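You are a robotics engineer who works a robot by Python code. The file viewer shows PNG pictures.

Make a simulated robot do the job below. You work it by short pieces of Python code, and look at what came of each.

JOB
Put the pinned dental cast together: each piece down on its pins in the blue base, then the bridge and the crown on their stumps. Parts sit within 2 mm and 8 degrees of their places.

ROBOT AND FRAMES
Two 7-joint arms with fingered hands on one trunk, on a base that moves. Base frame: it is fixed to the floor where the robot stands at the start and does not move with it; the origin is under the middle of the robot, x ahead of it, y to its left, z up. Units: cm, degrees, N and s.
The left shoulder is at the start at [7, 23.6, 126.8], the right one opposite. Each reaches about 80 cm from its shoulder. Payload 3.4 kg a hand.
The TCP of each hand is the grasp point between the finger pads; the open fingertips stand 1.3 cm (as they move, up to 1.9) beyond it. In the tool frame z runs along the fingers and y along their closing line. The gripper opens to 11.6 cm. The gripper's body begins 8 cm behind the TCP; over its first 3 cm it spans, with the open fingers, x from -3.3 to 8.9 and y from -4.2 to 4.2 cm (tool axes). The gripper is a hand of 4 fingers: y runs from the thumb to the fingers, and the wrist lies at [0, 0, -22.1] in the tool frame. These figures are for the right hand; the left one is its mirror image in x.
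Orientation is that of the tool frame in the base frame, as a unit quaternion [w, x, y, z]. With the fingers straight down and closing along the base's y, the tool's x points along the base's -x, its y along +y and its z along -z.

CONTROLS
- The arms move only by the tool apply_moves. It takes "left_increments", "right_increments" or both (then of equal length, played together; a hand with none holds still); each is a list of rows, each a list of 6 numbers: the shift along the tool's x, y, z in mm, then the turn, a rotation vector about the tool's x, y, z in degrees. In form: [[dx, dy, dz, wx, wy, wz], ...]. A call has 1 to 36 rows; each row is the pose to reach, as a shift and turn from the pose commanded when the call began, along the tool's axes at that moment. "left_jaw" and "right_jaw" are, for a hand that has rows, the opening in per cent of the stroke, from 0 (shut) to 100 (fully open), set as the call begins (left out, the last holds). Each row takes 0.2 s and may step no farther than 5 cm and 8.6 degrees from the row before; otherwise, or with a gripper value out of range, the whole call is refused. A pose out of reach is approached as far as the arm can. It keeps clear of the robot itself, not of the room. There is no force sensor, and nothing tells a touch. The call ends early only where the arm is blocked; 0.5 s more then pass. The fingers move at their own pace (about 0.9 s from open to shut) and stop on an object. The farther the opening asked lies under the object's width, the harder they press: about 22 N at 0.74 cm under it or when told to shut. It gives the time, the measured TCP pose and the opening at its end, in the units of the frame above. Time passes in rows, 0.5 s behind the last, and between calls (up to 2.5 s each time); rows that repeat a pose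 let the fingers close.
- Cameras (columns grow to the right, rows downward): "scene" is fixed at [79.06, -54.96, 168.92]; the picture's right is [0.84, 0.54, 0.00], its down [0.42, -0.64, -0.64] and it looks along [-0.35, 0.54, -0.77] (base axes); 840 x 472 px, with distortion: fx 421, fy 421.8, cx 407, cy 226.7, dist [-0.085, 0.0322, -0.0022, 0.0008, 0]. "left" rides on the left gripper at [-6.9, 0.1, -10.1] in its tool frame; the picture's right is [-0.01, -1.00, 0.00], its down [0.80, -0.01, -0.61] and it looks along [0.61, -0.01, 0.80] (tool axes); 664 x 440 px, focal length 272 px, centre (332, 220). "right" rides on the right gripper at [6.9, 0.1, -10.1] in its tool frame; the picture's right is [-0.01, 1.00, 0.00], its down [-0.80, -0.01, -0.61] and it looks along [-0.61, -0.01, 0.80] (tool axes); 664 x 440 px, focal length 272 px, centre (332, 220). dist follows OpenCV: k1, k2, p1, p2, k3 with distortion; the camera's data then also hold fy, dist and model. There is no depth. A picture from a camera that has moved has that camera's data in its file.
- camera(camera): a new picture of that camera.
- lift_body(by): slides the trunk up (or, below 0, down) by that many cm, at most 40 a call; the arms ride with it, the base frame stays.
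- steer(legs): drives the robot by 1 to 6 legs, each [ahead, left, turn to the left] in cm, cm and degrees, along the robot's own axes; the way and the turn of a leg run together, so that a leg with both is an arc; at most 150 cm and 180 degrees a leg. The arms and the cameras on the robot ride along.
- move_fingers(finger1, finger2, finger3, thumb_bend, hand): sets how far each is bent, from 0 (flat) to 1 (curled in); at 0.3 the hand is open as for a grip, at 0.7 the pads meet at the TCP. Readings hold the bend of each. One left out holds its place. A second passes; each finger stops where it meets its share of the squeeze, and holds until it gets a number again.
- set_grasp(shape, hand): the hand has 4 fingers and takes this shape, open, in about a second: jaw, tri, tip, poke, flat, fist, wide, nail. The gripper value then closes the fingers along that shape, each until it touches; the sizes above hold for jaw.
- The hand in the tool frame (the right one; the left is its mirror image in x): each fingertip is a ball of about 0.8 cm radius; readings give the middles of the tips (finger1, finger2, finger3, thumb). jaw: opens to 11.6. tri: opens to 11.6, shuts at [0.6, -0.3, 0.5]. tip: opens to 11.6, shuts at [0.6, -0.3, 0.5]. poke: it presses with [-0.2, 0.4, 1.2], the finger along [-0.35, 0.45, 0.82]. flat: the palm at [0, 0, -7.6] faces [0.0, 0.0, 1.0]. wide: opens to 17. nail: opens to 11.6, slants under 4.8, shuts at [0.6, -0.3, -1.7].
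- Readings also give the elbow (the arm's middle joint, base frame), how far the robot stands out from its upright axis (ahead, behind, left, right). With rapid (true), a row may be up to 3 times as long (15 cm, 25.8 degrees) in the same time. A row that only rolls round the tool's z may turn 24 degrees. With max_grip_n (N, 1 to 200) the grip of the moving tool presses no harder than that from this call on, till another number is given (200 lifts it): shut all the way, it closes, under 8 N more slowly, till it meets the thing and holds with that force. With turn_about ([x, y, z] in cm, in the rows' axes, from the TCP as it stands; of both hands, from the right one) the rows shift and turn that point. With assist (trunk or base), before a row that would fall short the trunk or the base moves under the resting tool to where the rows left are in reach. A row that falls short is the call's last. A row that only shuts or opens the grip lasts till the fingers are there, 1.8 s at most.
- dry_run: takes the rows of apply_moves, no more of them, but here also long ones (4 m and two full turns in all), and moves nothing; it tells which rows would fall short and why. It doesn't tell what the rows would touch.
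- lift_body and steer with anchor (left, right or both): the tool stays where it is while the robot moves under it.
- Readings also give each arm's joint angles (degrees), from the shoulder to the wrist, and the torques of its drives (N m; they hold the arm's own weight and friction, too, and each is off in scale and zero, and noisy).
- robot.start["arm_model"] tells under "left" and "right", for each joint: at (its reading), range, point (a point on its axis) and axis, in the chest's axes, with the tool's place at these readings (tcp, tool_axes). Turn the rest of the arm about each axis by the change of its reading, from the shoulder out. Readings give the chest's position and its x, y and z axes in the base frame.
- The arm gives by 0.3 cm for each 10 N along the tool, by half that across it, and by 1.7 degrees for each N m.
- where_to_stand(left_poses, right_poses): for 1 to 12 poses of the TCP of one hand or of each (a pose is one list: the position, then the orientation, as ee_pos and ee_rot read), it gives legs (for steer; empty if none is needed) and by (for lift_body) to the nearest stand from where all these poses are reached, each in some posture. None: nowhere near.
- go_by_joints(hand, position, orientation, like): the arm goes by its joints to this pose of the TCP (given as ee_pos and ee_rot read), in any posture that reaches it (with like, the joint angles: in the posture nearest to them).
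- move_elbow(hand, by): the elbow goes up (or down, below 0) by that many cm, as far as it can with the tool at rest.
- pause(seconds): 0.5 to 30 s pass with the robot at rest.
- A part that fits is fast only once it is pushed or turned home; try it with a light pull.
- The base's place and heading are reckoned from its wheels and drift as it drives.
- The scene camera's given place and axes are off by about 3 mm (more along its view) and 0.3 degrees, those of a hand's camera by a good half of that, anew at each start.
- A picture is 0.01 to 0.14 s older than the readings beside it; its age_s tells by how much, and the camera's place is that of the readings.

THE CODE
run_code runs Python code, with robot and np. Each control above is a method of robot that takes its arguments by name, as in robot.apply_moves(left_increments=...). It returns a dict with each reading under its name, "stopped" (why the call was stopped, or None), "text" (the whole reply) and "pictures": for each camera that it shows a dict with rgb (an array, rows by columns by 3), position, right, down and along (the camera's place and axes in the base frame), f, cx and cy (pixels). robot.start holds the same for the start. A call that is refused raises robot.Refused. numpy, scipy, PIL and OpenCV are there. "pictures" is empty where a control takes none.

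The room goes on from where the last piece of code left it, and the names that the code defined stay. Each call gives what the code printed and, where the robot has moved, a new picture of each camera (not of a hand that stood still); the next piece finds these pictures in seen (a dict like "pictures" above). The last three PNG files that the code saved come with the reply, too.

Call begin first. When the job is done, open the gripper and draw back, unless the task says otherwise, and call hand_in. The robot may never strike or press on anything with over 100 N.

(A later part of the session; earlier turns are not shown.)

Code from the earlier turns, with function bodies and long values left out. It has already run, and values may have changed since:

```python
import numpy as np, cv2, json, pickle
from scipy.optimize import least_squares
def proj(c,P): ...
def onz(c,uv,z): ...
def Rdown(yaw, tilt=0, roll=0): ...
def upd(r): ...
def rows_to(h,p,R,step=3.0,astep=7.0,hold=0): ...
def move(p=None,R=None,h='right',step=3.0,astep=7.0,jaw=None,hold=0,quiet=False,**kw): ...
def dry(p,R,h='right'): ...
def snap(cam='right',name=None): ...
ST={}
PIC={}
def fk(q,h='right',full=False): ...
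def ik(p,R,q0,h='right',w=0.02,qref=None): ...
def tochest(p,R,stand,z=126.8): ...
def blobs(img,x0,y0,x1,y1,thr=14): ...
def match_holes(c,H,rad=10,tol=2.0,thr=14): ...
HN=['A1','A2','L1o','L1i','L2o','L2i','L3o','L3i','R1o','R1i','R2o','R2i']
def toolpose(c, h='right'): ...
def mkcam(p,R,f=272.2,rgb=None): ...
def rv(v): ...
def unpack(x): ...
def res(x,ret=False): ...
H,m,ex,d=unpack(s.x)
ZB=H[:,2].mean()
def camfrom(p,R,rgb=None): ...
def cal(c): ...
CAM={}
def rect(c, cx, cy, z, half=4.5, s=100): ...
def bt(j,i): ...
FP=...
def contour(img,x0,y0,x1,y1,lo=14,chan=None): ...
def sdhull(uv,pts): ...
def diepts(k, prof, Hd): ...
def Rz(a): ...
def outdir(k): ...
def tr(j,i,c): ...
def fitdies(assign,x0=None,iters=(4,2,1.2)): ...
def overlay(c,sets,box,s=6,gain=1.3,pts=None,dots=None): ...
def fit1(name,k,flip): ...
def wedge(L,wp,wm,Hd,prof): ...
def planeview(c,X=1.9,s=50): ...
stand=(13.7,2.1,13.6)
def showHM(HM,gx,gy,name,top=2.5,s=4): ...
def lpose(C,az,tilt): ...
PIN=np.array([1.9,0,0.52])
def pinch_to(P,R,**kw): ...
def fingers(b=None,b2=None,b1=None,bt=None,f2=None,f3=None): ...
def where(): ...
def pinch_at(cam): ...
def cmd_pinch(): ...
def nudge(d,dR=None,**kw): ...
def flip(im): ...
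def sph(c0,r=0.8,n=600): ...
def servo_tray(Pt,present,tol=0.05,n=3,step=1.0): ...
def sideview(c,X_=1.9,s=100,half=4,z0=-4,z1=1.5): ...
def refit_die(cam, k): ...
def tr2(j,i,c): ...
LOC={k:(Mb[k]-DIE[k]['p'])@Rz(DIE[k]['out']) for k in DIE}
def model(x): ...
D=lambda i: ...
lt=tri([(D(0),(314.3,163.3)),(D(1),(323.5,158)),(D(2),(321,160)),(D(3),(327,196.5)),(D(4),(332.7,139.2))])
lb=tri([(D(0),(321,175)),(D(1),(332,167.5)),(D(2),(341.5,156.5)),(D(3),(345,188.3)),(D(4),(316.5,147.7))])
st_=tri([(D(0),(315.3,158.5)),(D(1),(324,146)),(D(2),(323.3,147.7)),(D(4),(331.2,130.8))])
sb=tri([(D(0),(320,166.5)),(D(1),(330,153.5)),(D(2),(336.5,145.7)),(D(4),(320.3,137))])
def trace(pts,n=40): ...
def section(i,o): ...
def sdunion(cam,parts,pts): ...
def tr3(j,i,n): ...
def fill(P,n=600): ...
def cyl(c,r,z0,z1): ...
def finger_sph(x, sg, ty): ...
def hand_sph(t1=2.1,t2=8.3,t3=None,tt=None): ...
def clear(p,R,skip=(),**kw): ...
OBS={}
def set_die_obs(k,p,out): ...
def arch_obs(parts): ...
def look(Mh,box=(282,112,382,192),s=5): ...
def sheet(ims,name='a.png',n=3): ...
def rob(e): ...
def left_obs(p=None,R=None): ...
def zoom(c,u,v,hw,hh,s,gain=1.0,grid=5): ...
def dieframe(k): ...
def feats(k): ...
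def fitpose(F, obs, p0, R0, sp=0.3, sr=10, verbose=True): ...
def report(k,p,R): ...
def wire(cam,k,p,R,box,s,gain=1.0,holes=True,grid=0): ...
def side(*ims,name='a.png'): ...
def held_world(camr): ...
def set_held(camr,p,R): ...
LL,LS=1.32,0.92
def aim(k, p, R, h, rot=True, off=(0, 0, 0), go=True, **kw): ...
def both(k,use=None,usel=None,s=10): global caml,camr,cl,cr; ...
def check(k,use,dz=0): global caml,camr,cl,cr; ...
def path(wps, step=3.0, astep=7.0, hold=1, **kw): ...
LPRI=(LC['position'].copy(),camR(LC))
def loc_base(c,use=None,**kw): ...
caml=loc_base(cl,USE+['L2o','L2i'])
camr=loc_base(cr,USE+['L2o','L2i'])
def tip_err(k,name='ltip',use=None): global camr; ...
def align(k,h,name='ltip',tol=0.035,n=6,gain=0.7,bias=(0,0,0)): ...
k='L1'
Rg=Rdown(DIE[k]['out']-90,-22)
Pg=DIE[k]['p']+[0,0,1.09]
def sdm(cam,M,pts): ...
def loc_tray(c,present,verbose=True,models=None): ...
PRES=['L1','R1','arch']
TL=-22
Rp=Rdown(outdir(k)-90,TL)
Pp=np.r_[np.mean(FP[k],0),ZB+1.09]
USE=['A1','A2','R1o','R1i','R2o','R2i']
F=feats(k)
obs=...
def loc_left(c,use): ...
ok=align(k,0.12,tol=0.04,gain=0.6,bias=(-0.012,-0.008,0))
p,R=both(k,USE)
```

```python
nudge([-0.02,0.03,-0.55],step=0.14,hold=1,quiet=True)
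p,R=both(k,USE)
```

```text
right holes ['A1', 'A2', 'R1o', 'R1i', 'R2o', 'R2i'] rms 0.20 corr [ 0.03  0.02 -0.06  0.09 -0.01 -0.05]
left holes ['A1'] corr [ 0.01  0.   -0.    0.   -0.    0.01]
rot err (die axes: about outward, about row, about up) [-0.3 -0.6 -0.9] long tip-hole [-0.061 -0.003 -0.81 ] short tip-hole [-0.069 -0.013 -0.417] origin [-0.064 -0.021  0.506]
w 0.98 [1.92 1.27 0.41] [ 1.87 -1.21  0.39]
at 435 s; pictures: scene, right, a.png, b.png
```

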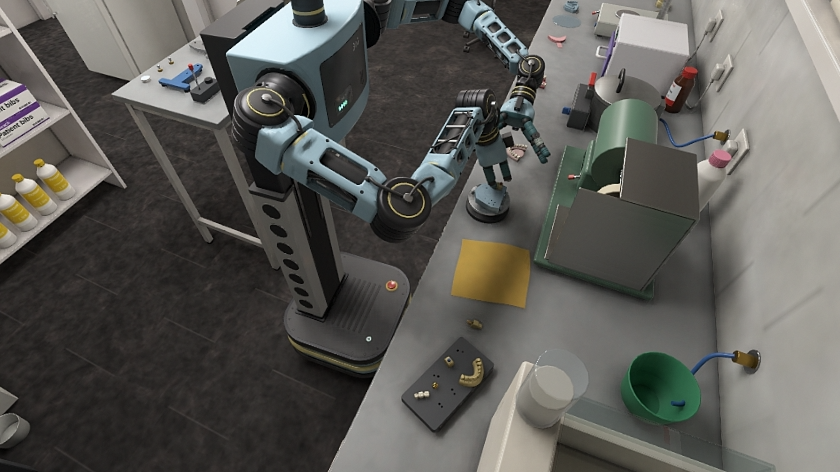

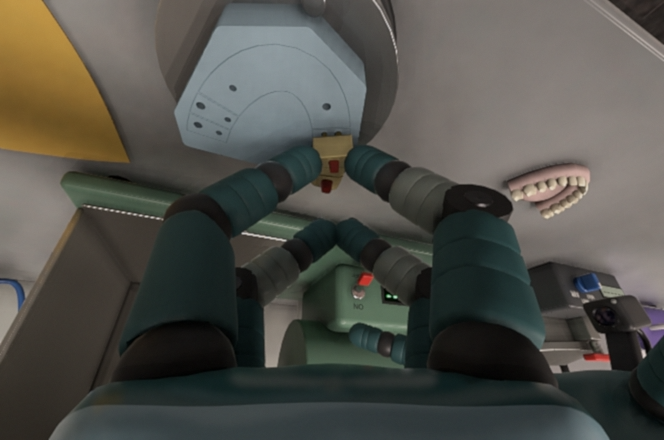

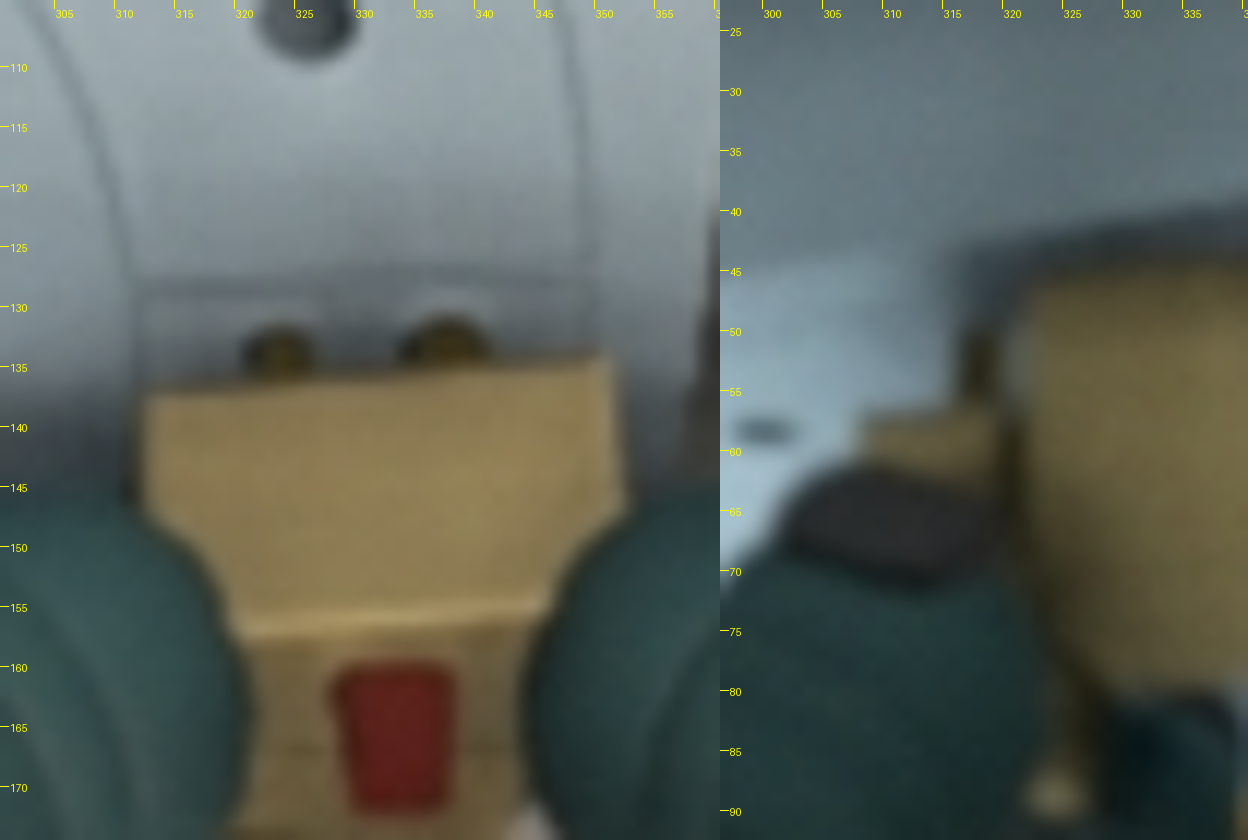

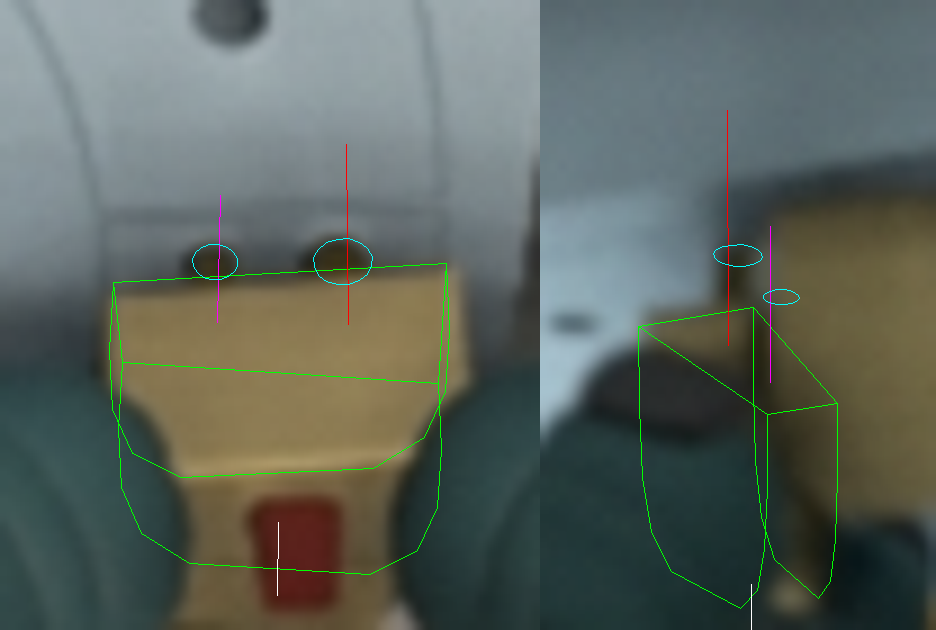

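```python
nudge([0.04,0.0,-0.40],step=0.14,hold=1,quiet=True)
print(tip_err(k)+[0,0,LL])
move(jaw=19,hold=6)
nudge([0,0,2.4],step=0.6,hold=1)
check(k,USE)
set_die_obs(k,dieframe(k)[0],outdir(k))
# pose of the fallen piece
F=feats('R2'); zup=(lb[0]-lt[0]+sb[0]-st_[0]); zup/=np.linalg.norm(zup); xo=lb[0]-sb[0]; xo-=zup*(xo@zup); xo/=np.linalg.norm(xo); R0=np.stack([xo,np.cross(zup,xo),zup],1)
obs=[(D(i),'ltip',*u,.6) for i,u in enumerate([(314.3,163.3),(323.5,158),(321,160),(327,196.5),(332.7,139.2)])]+[(D(i),'lroot',*u,.8) for i,u in enumerate([(321,175),(332,167.5),(341.5,156.5),(345,188.3),(316.5,147.7)])]+[(D(i),'stip',*u,.6) for i,u in [(0,(315.3,158.5)),(1,(324,146)),(2,(323.3,147.7)),(4,(331.2,130.8))]]+[(D(i),'sroot',*u,.8) for i,u in [(0,(320,166.5)),(1,(330,153.5)),(2,(336.5,145.7)),(4,(320.3,137))]]
pF,RF=fitpose(F,obs,(lb[0]+sb[0])/2,R0,verbose=False); print(pF,RF,sep='\n'); print('az of up',np.degrees(np.arctan2(RF[1,2],RF[0,2])),'elev',np.degrees(np.arcsin(RF[2,2])))
```

```text
[0.038 0.005 0.072]
right t 438.5 at [57.54 19.46 97.79] err [0.05 0.11 0.07] rot err [ 0.04  0.   -0.18] w 2.22
right t 439.9 at [ 57.5   19.48 100.1 ] err [ 0.01  0.13 -0.02] rot err [ 0.04  0.   -0.18] w 2.22
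right holes ['A1', 'A2', 'R1o', 'R1i', 'R2o', 'R2i'] rms 0.10 corr [ 0.06 -0.01 -0.02  0.12  0.09  0.01]
left holes ['A1', 'A2', 'R1i'] corr [ 0.   -0.01 -0.01 -0.01  0.01  0.01]
[ 68.254 -15.094  91.068]
[[ 0.307  0.348  0.886]
 [ 0.127 -0.937  0.324]
 [ 0.943  0.013 -0.332]]
az of up 20.103712983181296 elev -19.39009616023669
at 440 s; pictures: scene, right, b.png
```

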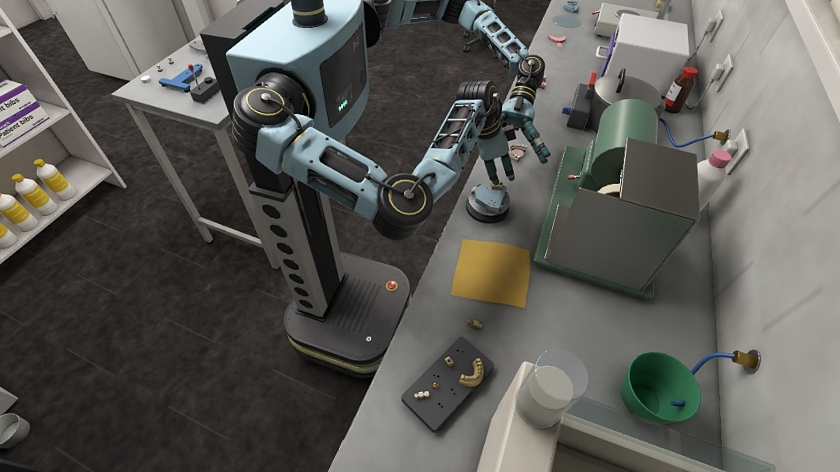

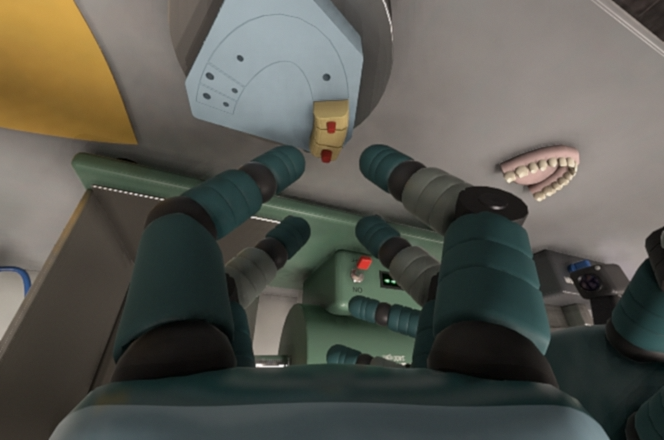

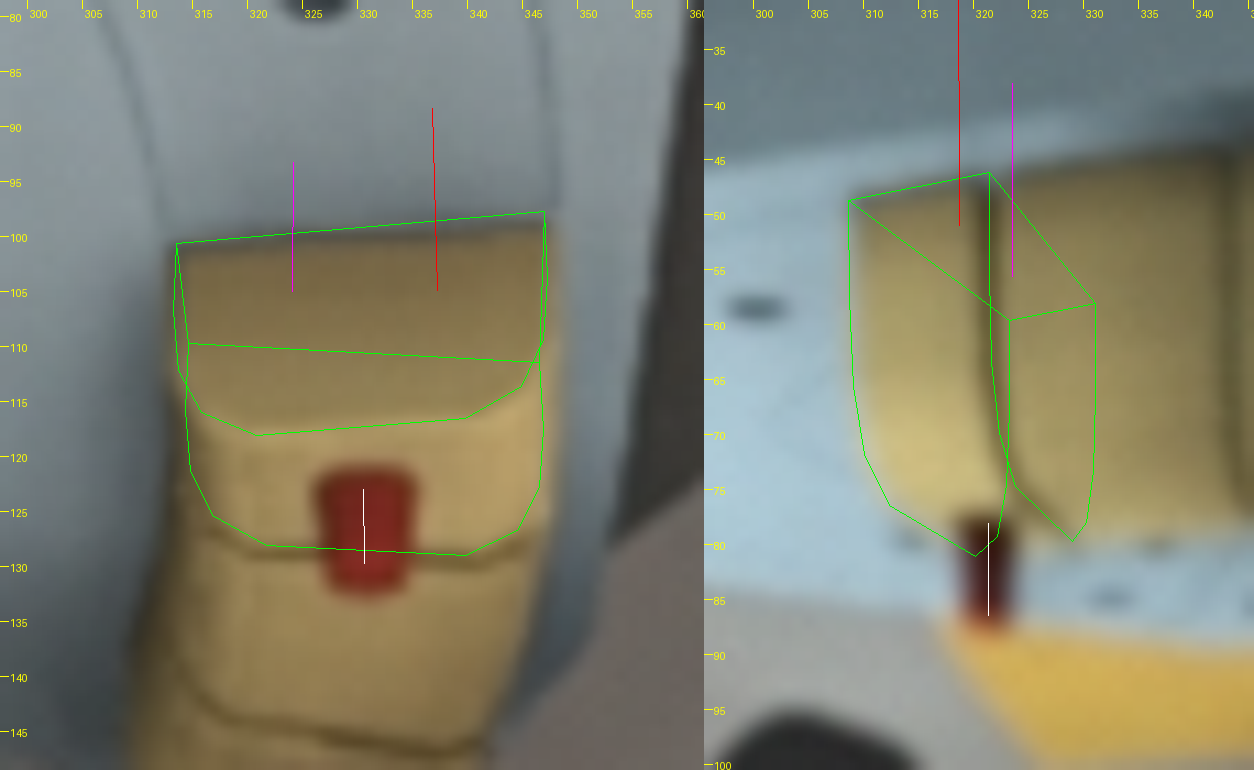

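```python
print('edge',[onz(PIC['b12'],u,90.05).round(1) for u in[(20,68),(640,64)]],[onz(CAM['d4'],u,90.05).round(1) for u in[(590,20),(581,190)]])
print('cloth',[onz(CAM['d4'],u,90.05).round(1) for u in[(283,249),(447,153),(377,306)]])
OBS.pop('R2',None)
q=np.array([70,60,-80,100,70,-70,0.])
for t in(-40,-50,-56,-62):
  for yaw in(10,35,60):
    R=Rdown(yaw,t); P=np.array([63,-13.5,91.15]); qq,e,mm=ik(*tochest(P-R@PIN,R,stand,127.3),np.array([60,70,-70,120,60,-40,-20.]))
    print('pick',t,yaw,qq.round(0),round(e,2),clear(P-R@PIN,R,t1=1.8,t2=1.8))
  t2=t+109.4; R=Rdown(outdir('R2'),t2); P=dieframe('R2')[0]+dieframe('R2')[1]@[0.3,0,0.8]+[0,0,.3]
  qq,e,mm=ik(*tochest(P-R@PIN,R,stand,127.3),np.array([70,30,-80,90,90,-50,50.]))
  print('place',t2,qq.round(0),round(e,2),clear(P-R@PIN,R,t1=1.6,t2=9.1))
```

```text
edge [array([ 53.3, -10.8,  90. ]), array([44.6, 39.5, 90. ])] [array([ 54.4, -15.9,  90. ]), array([52., -4., 90.])]
cloth [array([75.9, -5.4, 90. ]), array([ 61. , -10.9,  90. ]), array([70.6,  9.3, 90. ])]
pick -40 10 [ 21.  71. -54. 129.  17. -61. -18.] 0.0 {'table': 0.04}
pick -40 35 [ 16.  79. -49. 125.  35. -37. -49.] 0.0 {'table': 0.04}
pick -40 60 [  19.   80.  -48.  115.   83.  -31. -111.] 0.0 {'table': 0.04}
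place 69.4 [ 23.  36. -46.  93. 106. -44.  16.] 0.0 {'stand': 1.87, 'base': 0.31, 'table': 2.42}
pick -50 10 [ 11.  71. -51. 130.  -3. -58.  -8.] 0.0 {'table': 0.1}
pick -50 35 [ 11.  83. -52. 126.   6. -25. -24.] 0.0 {'table': 0.1}
pick -50 60 [ -17.   71.  -11.  114.   93.  -28. -132.] 0.0 {'tray': 2.27, 'table': 0.1}
place 59.400000000000006 [ 31.  40. -53.  98.  94. -44.  34.] 0.0 {'stand': 1.76, 'base': 0.19}
pick -56 10 [  7.  71. -52. 130. -16. -57.  -1.] 0.0 {'table': 0.15}
pick -56 35 [ 10.  84. -54. 125. -20. -23.  -0.] 0.0 {'table': 0.15}
pick -56 60 [ 12.  84. -51. 112. -32.  12.   2.] 0.0 {'tray': 2.15, 'table': 0.15}
place 53.400000000000006 [ 32.  39. -52. 100.  84. -50.  43.] 0.0 {'stand': 1.7, 'base': 0.13}
pick -62 10 [  4.  70. -54. 129. -28. -57.   6.] 0.0 {'table': -0.23}
pick -62 35 [  8.  83. -57. 123. -45. -24.  22.] 0.0 {'table': -0.23}
pick -62 60 [ 10.  84. -53. 109.   5.  16. -37.] 0.0 {'tray': 2.05, 'table': -0.23}
place 47.400000000000006 [ 40.  40. -59. 101.  81. -51.  51.] 0.0 {'stand': 1.65, 'base': 0.08}
at 440 s; pictures: none, as the robot has not moved
```

```python
k='R2'; Rg=Rdown(-160,-10); Pg=pF+RF@[0.38,0,0.66]; print(Pg,clear(Pg-Rg@PIN,Rg,t1=1.95,t2=1.95))
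print(ik(*tochest(Pg-Rg@PIN,Rg,stand,127.3),np.array([75,55,-85,85,80,-90,110.])))
nudge([0,-1,2.5],quiet=True)
path([([61,2,102],Rdown(-20,-10)),([67,-12,100],Rdown(-100,-10))])
path([(Pg+[0,0,6],Rg),(Pg+[0,0,2.5],Rg)],hold=2)
move(jaw=19,hold=2,quiet=True)
c=snap('right'); cam=cal(c); u=proj(cam,Pg)[0]
wire(cam,'R2',pF,RF,(u[0]-45,u[1]-45,u[0]+45,u[1]+45),9,holes=False,grid=5).save('a.png'); print(pinch_at(cam)-Pg)
```

```text
[ 68.955 -14.831  91.207] {'tray': 0.92, 'table': 0.09}
(array([ 73.629,  50.114, -90.635,  81.748,  85.865, -84.592, 115.597]), np.float64(0.0007606042050113795), np.float64(30.407913140597344))
t 446.0 err [ 0.09  0.01 -0.05] w 2.22 [67.6, 50.8, -67.5, 98.3, 72.6, -105.9, 66.9]
t 448.8 err [-0.05  0.15  0.08] w 2.22 [59.5, 50.5, -64.9, 87.2, 75.6, -98.6, 116.1]
[-0.055  0.138  2.486]
at 450 s; pictures: scene, right, a.png
```

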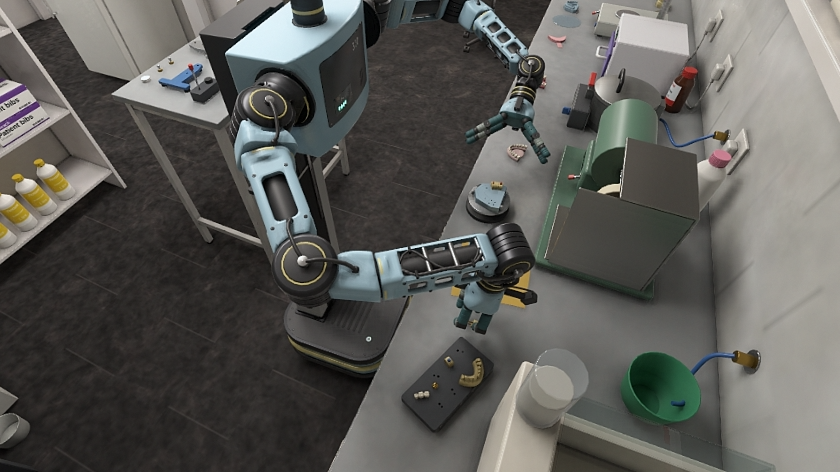

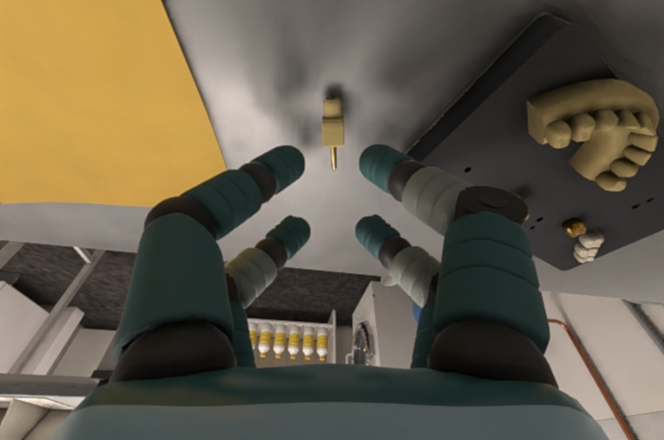

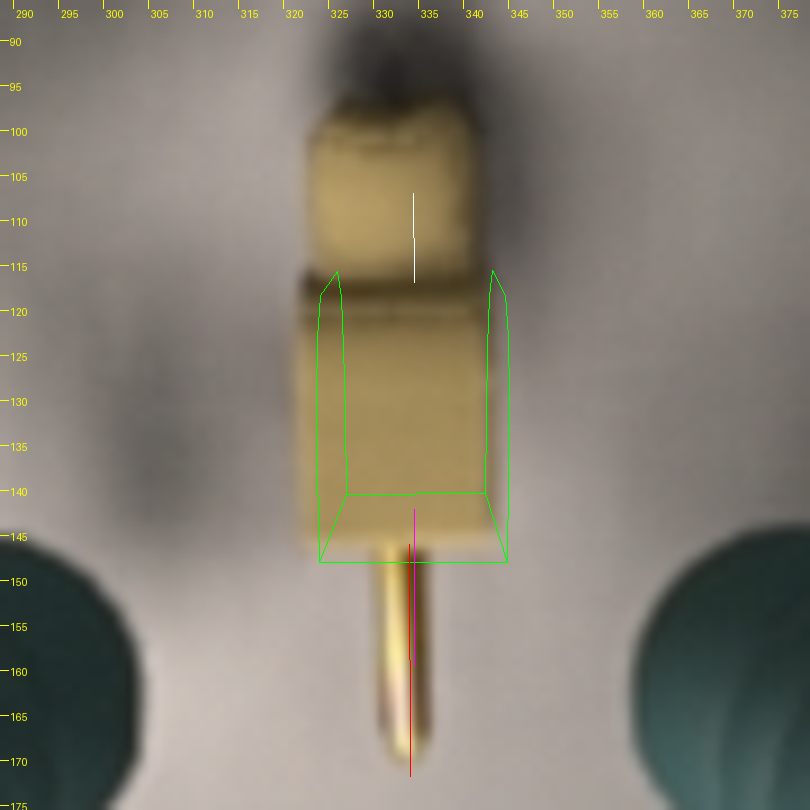

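```python
Xm=pF+RF@[0.85,0,0]; uvm=proj(cam,Xm)[0]; off=onz(cam,uvm+[-1.7,-1.7],Xm[2])-Xm; print(off)
pF=pF+off; Pg=Pg+off
def servo_read(Pt,tol=0.05,n=3,step=0.3):
    for i in range(n):
        cam=cal(snap('right')); e=Pt-pinch_at(cam); print(' err',e.round(3))
        if np.abs(e).max()<tol: break
        nudge(e*(0.7 if np.abs(e).max()<0.2 else 1),hold=2,step=step,quiet=True)
    else: cam=cal(snap('right')); print(' final',(Pt-pinch_at(cam)).round(3))
    return cam
cam=servo_read(Pg+[0,0,0.5],n=1,step=0.7); cam=servo_read(Pg+[0,0,.02],n=2,step=0.2)
Mh=(LOC['R2']@RF.T+pF-cam['tp'])@cam['tR']; ims=[look(Mh,(282,122,382,212))]
HELD=dict(k=k,p=(pF-cam['tp'])@cam['tR'],R=cam['tR'].T@RF)
move(jaw=0,hold=6,max_grip_n=8); ims.append(look(Mh,(282,122,382,212)))
nudge([0,0,0.8],step=0.3,hold=0); ims.append(look(Mh,(282,122,382,212)))
sheet(ims)
```

```text
[0.061 0.109 0.   ]
 err [ 0.116 -0.03  -1.986]
 final [-0.065  0.128  0.049]
 err [-0.065  0.128 -0.431]
 err [ 0.033 -0.03   0.011]
t 451.7 w 2.22 [1.89 1.88 0.54] [ 1.86 -1.9   0.49] 1.84 -1.9
right t 453.9 at [ 67.32 -15.35  92.08] err [-0.01 -0.01 -0.05] rot err [-0.22 -0.02 -0.09] w 0.31
t 453.9 w 0.31 [1.89 1.12 0.53] [ 1.91 -0.9   0.35] 0.66 -0.53
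right t 455.0 at [ 67.26 -15.35  92.93] err [-0.07 -0.01 -0.  ] rot err [-0.2  -0.13 -0.09] w 0.31
t 455.0 w 0.31 [1.89 1.12 0.53] [ 1.91 -0.9   0.35] 0.66 -0.53
at 455 s; pictures: scene, right, a.png
```

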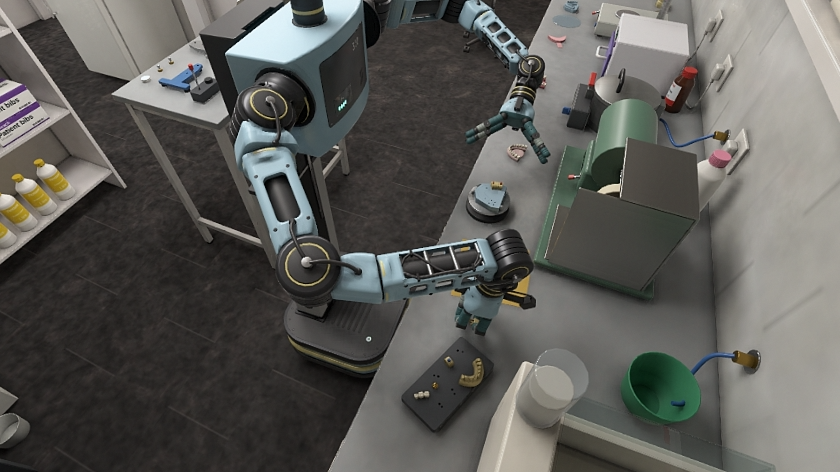

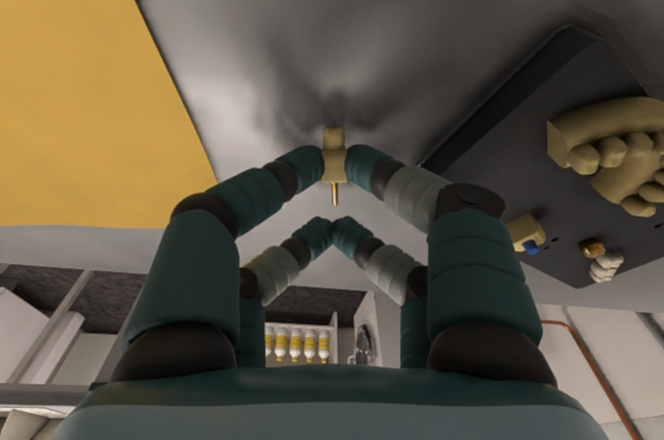

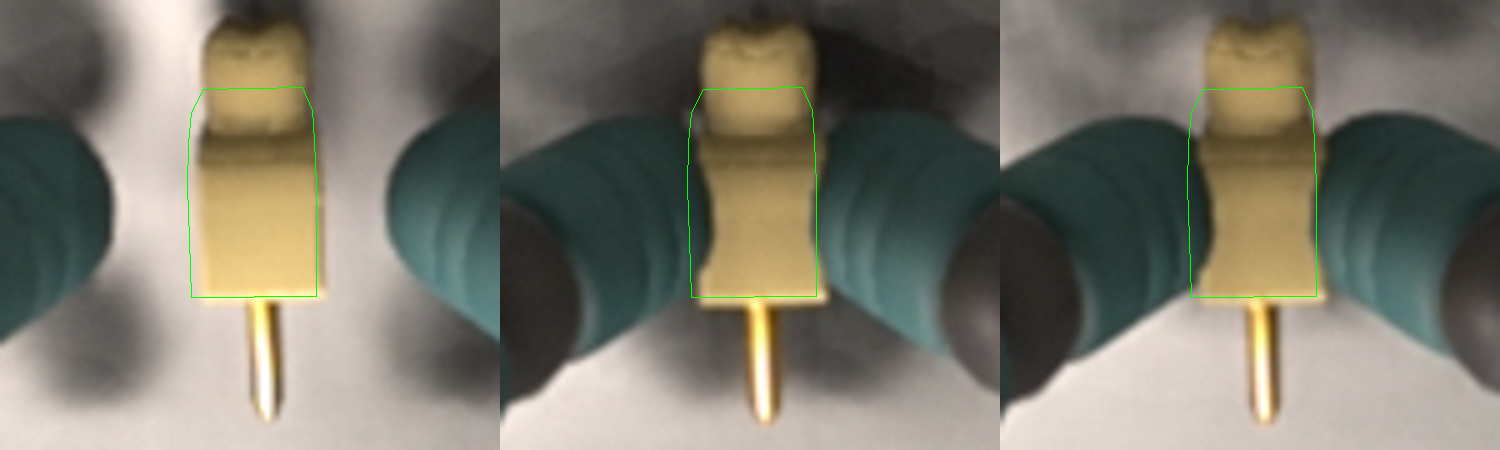

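```python
Rq=Rdown(10,-10); Pq=np.array([63,-14,Pg[2]+0.03])
path([(Pg+[0,0,4.5],Rg),([65,-14,95.7],Rdown(-75,-10)),(Pq+[0,0,4.3],Rq),(Pq+[0,0,1.0],Rq)],astep=7.5,hold=2)
ims=[look(Mh,(282,122,382,212))]
cam=servo_read(Pq+[0,0,0.3],n=1,step=0.3); cam=servo_read(Pq,n=2,step=0.15); ims.append(look(Mh,(282,122,382,212)))
pF,RF=held_world(cam)
move(jaw=19,hold=6); ims.append(look(Mh,(282,122,382,212)))
nudge([0,0,3],step=0.7,hold=1)
sheet(ims)
```

```text
t 461.1 err [-0.    0.07 -0.11] w 0.31 [62.3, 64.9, -78.9, 112.6, 65.8, -75.4, -37.0]
t 461.1 w 0.31 [1.89 1.12 0.53] [ 1.91 -0.9   0.35] 0.66 -0.53
 err [-0.044 -0.002 -0.659]
 final [-0.086 -0.017 -0.005]
 err [-0.086 -0.017 -0.305]
 err [ 0.158 -0.026 -0.091]
 final [0.055 0.076 0.065]
t 463.9 w 0.31 [1.89 1.12 0.53] [ 1.91 -0.9   0.35] 0.66 -0.53
right t 466.1 at [ 64.71 -13.82  91.99] err [-0.02 -0.09 -0.06] rot err [ 0.05 -0.02  0.03] w 2.34
t 466.1 w 2.34 [1.84 1.83 0.46] [ 1.83 -1.98  0.41] 1.93 -1.91
right t 467.6 at [ 64.52 -13.58  94.99] err [-0.21  0.15 -0.06] rot err [ 0.05 -0.02  0.03] w 2.34
at 468 s; pictures: scene, right, a.png
```

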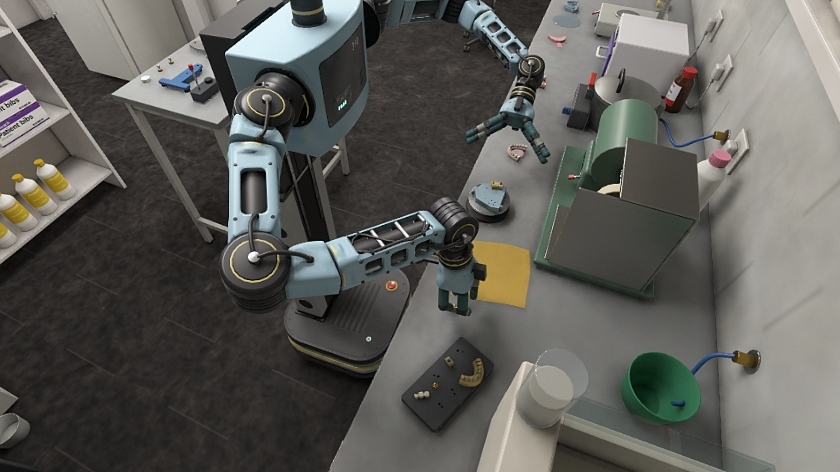

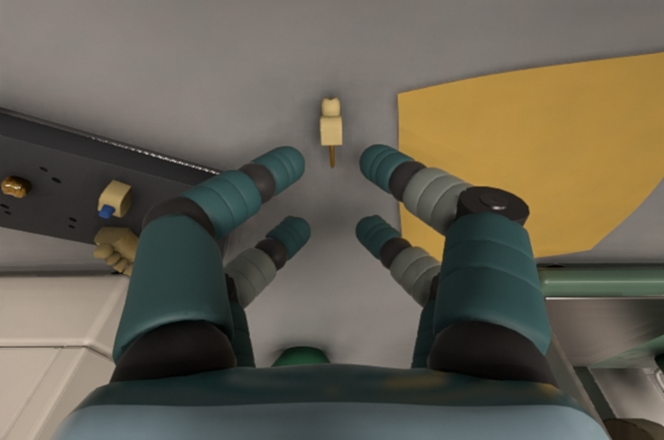

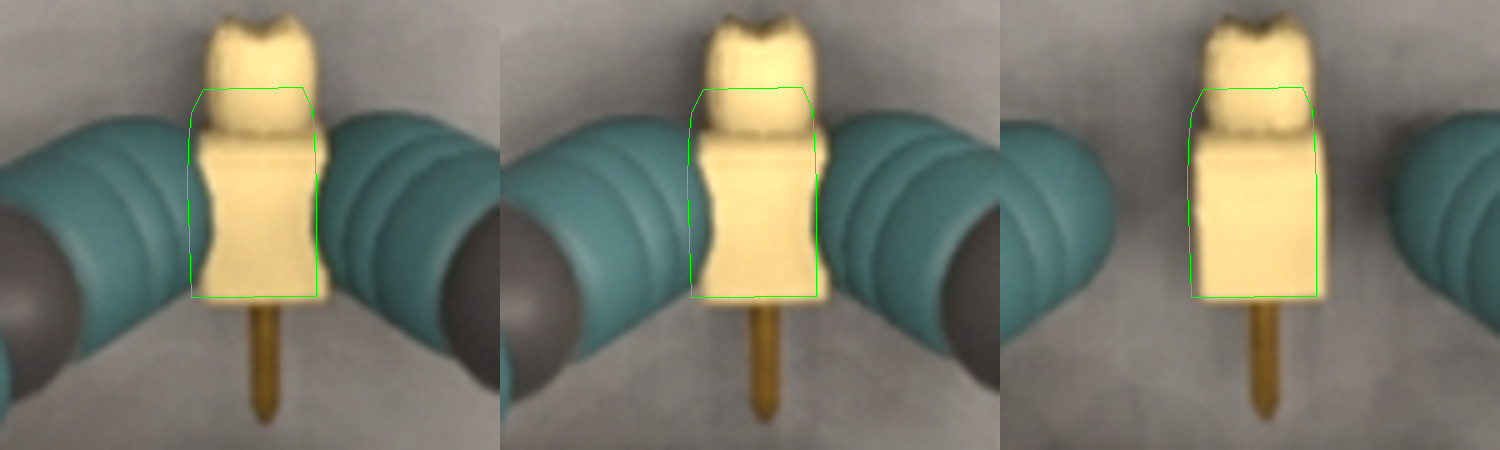

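```python
c1=cal(snap('right'))
TL=-56; Rg=Rdown(10,TL); Pg=pF+RF@[0.28,0,0.72]; print(Pg,clear(Pg-Rg@PIN,Rg,t1=1.9,t2=9.1))
path([(Pg+[0,0,4],Rdown(10,-30)),(Pg+[0,0,3],Rg)],astep=5,hold=2)
move(max_grip_n=200,quiet=True); fingers(b2=0.0); upd(robot.pause(seconds=2.5)); print(ST['right_fingertips'])
cam=servo_read(Pg+[0,0,1.6],n=1,step=0.5); u=proj(cam,Pg)[0]; u1=proj(c1,Pg)[0]
side(wire(c1,'R2',pF,RF,(u1[0]-30,u1[1]-40,u1[0]+30,u1[1]+45),9,holes=False,grid=5),wire(cam,'R2',pF,RF,(u[0]-30,u[1]-40,u[0]+30,u[1]+45),9,holes=False,grid=5))
```

```text
[ 62.894 -14.044  91.048] {'table': 0.05}
t 470.5 err [ 0.04  0.05 -0.01] w 2.34 [42.7, 79.7, -86.0, 137.7, -10.8, -61.5, 6.9]
w 2.38 [0.62, 0.28, 0.29, 0.62] [1.84, 1.83, 0.46] [1.83, -1.98, 0.41]
[[1.84, 1.83, 0.46], [-1.96, 9.16, -1.14], [-1.94, -9.18, -1.12], [1.83, -1.98, 0.41]]
 err [-0.014 -0.048 -1.346]
 final [-0.082 -0.08  -0.033]
at 476 s; pictures: scene, right, a.png
```

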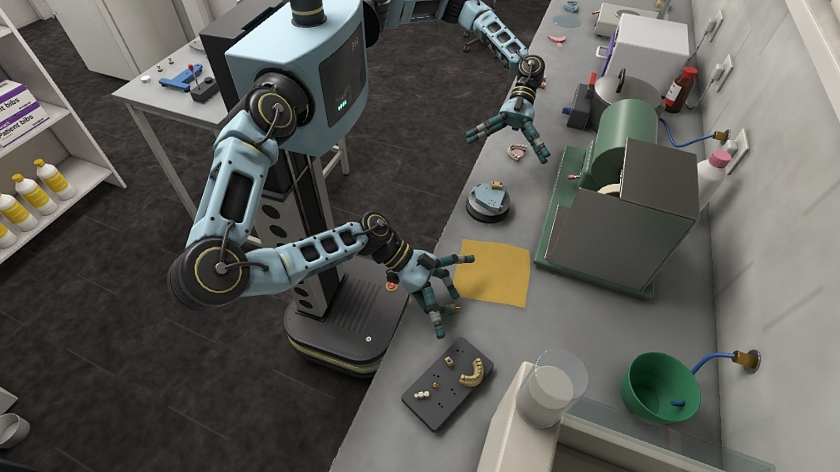

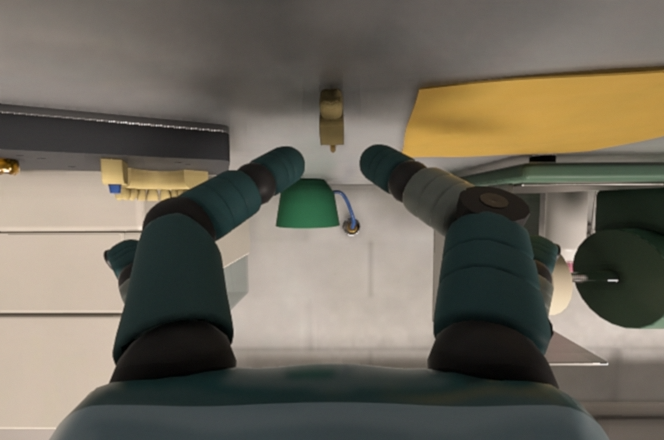

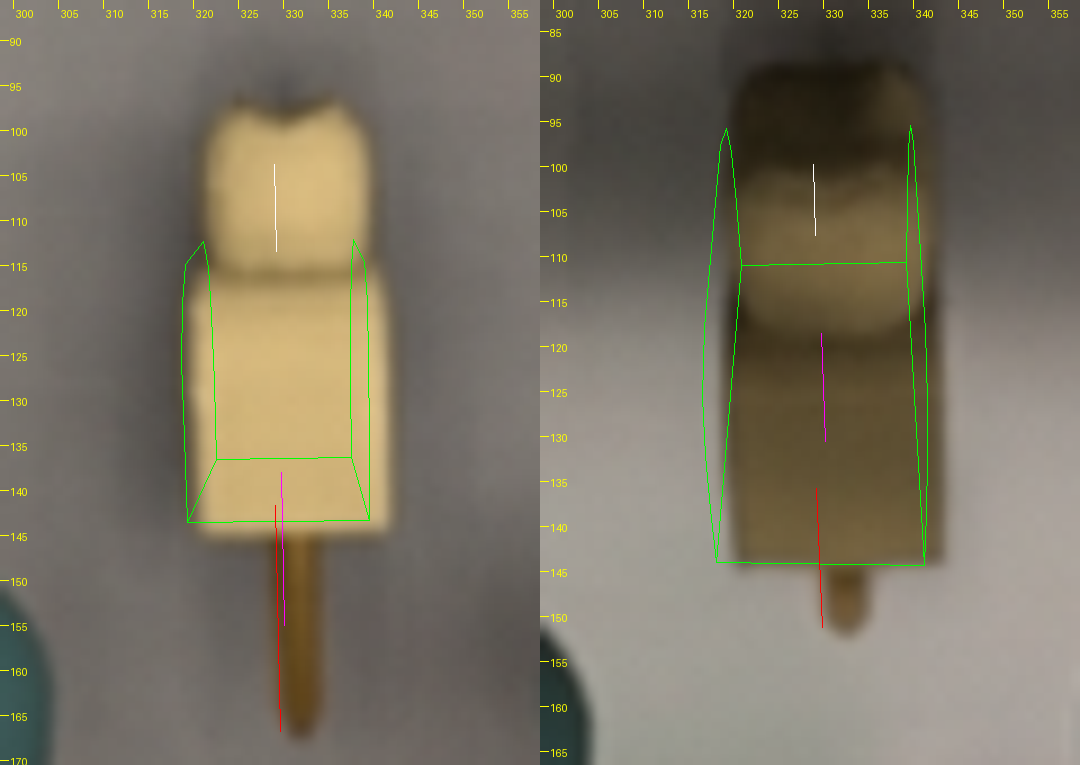

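```python
off=Rg@[0,0.1,0]+[0.05,0,0]; pF=pF+off; Pg=pF+RF@[0.3,0,0.72]
cam=servo_read(Pg+[0,0,0.4],n=1,step=0.4); cam=servo_read(Pg+[0,0,0.02],n=2,step=0.2)
Mh=(LOC['R2']@RF.T+pF-cam['tp'])@cam['tR']; BX=(282,117,382,207); ims=[look(Mh,BX)]
HELD=dict(k=k,p=(pF-cam['tp'])@cam['tR'],R=cam['tR'].T@RF)
move(max_grip_n=8,quiet=True); fingers(b=0.66); fingers(b=0.72); upd(robot.pause(seconds=0.5)); ims.append(look(Mh,BX))
nudge([0,0,0.6],step=0.3,hold=0); ims.append(look(Mh,BX))
sheet(ims)
```

```text
err [-0.056  0.017 -1.214]
 final [ 0.167  0.166 -0.083]
 err [ 0.167  0.166 -0.463]
 err [-0.056 -0.072  0.077]
 final [-0.061 -0.046  0.03 ]
t 479.4 w 2.38 [1.84 1.83 0.46] [ 1.83 -1.98  0.41] 9.16 -9.36
w 1.37 [0.65, 0.01, 0.0, 0.66] [1.94, 1.5, 0.52] [1.76, -1.46, 0.48]
w 0.62 [0.65, 0.01, 0.0, 0.71] [1.89, 1.58, 0.57] [1.93, -0.54, 0.39]
t 482.1 w 0.62 [1.89 1.6  0.66] [ 1.9  -0.59  0.3 ] 9.16 -9.53
right t 483.0 at [ 63.55 -13.87  93.69] err [-0.02 -0.02  0.15] rot err [-0.24 -0.08 -0.25] w 0.62
t 483.0 w 0.62 [1.89 1.6  0.66] [ 1.96 -0.46  0.29] 9.16 -9.53
at 483 s; pictures: scene, right, a.png
```

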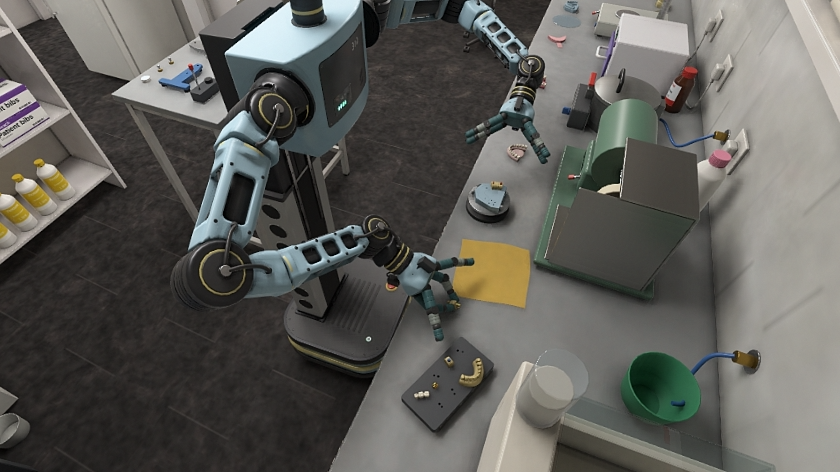

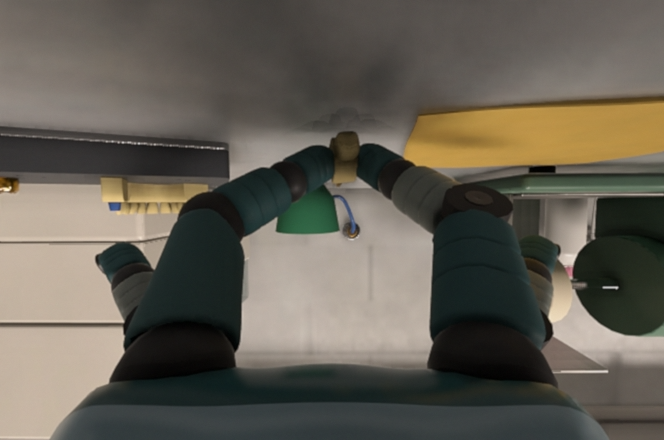

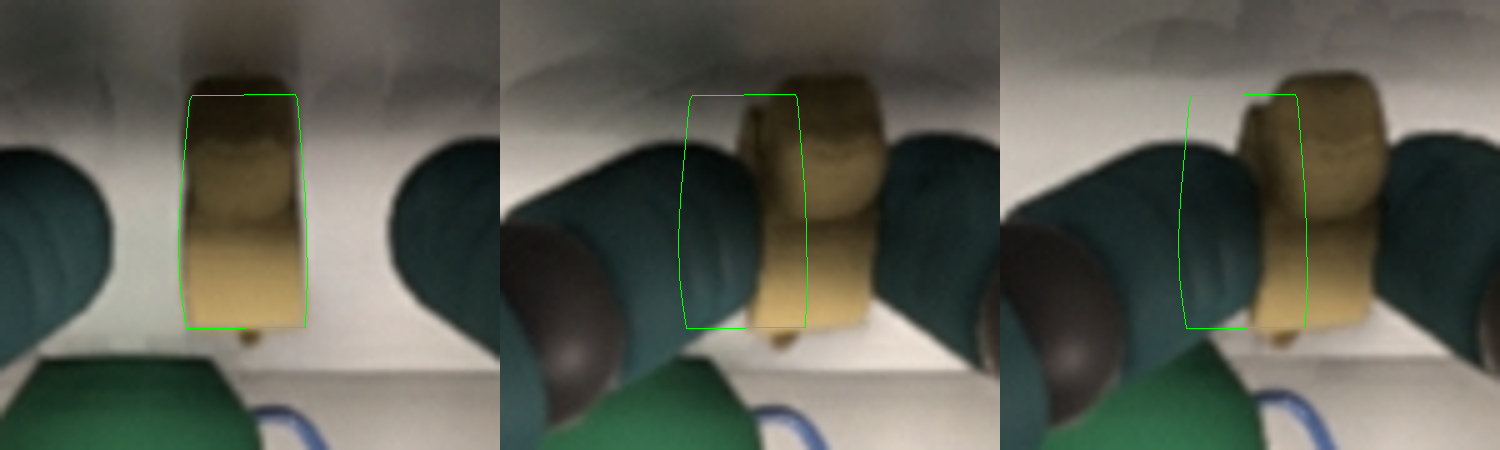

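```python
nudge([0,0,-0.6],step=0.2,hold=1)
move(jaw=22,hold=10,max_grip_n=200); print(ST['right_fingertips'])
nudge([0,0,1.8],step=0.6,hold=1)
c2=cal(snap('right'))
path([(Pg+[0,0,2.5],Rdown(10,-15))],astep=6,hold=2)
c1=cal(snap('right')); u=proj(c2,Pg)[0]; u1=proj(c1,Pg)[0]
side(wire(c1,'R2',pF,RF,(u1[0]-25,u1[1]-40,u1[0]+40,u1[1]+50),9,holes=False,grid=5),wire(c2,'R2',pF,RF,(u[0]-25,u[1]-40,u[0]+40,u[1]+50),9,holes=False,grid=5))
```

```text
right t 484.0 at [ 63.53 -13.83  93.15] err [-0.04  0.02  0.21] rot err [-0.24 -0.08 -0.25] w 0.62
right t 486.9 at [ 63.56 -13.86  93.12] err [-0.01 -0.01  0.18] rot err [-0.24 -0.08 -0.25] w 1.77
[[1.92, 1.33, 0.52], [-1.92, 2.89, 0.45], [-1.89, -3.06, 0.44], [1.91, -1.01, 0.42]]
right t 488.0 at [ 63.54 -13.81  94.68] err [-0.03  0.04 -0.06] rot err [-0.3  -0.04 -0.16] w 1.78
t 490.1 err [ 0.08  0.06 -0.06] w 1.78 [62.4, 68.4, -78.8, 118.8, 61.3, -73.6, -33.0]
at 490 s; pictures: scene, right, a.png
```

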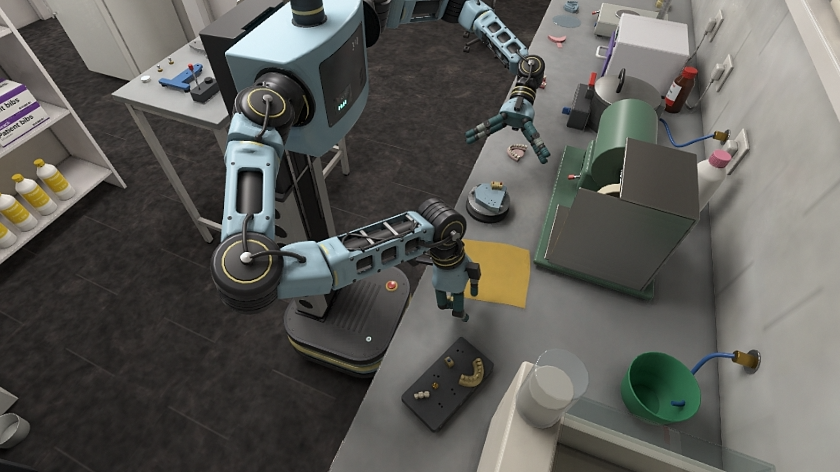

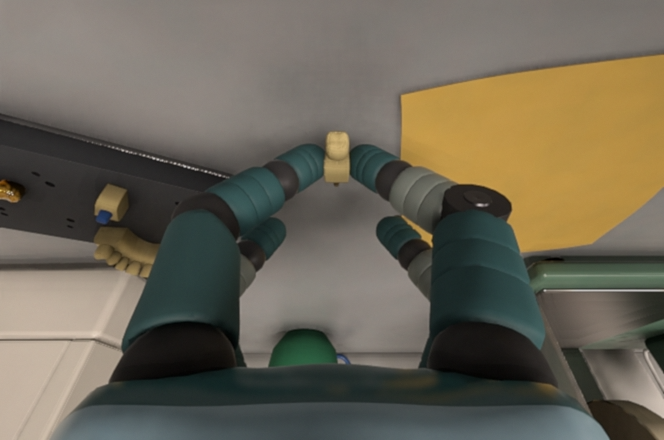

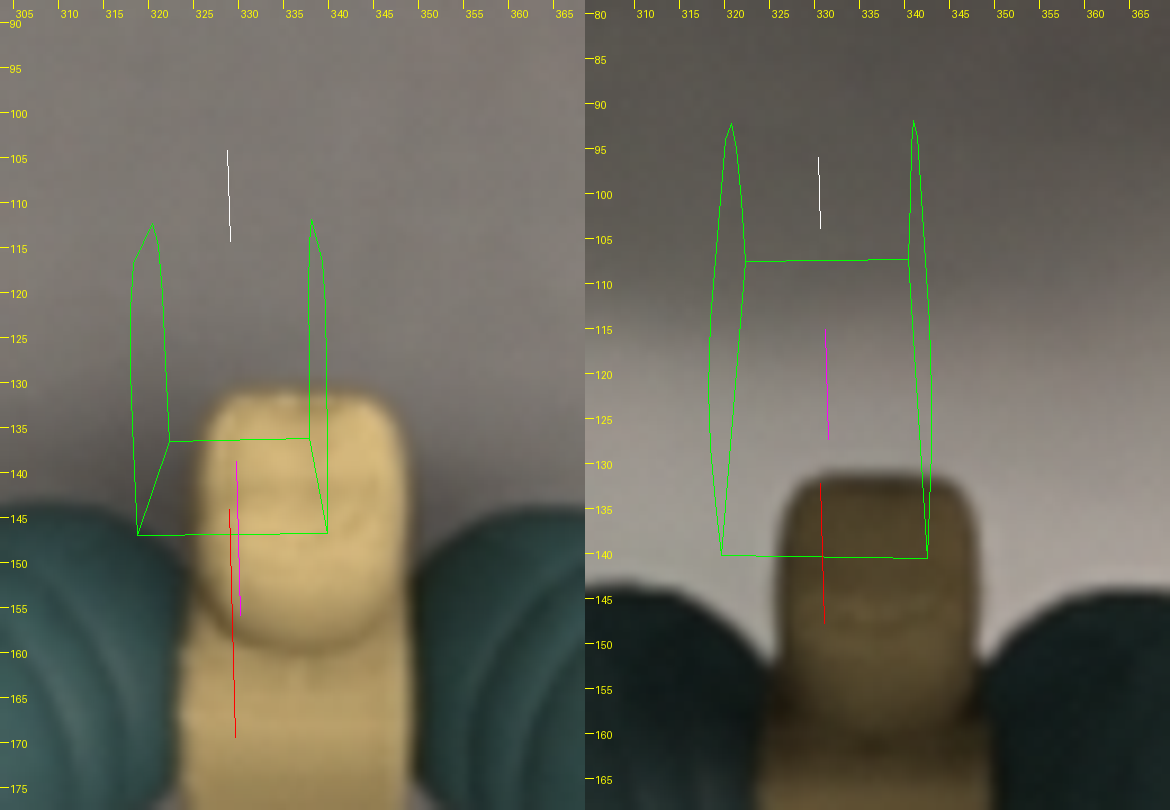

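```python
ims=[look(Mh,BX)]
move(jaw=0,hold=8,max_grip_n=8); ims.append(look(Mh,BX))
fingers(b2=0.3); upd(robot.pause(seconds=1.5)); ims.append(look(Mh,BX))
sheet(ims)
```

```text
t 490.1 w 1.78 [1.92 1.33 0.52] [ 1.91 -0.93  0.47] 2.89 -3.06
right t 492.2 at [ 64.69 -13.57  94.49] err [ 0.1   0.08 -0.07] rot err [-0.11 -0.12 -0.3 ] w 1.09
t 492.2 w 1.09 [1.94 1.25 0.47] [ 1.97 -0.65  0.46] 1.48 -1.73
w 0.51 [0.67, 0.54, 0.53, 0.7] [1.94, 1.25, 0.47] [1.89, -0.83, 0.55]
t 494.9 w 0.51 [1.94 1.25 0.47] [ 1.89 -0.83  0.55] 3.12 -3.42
at 495 s; pictures: scene, right, a.png
```

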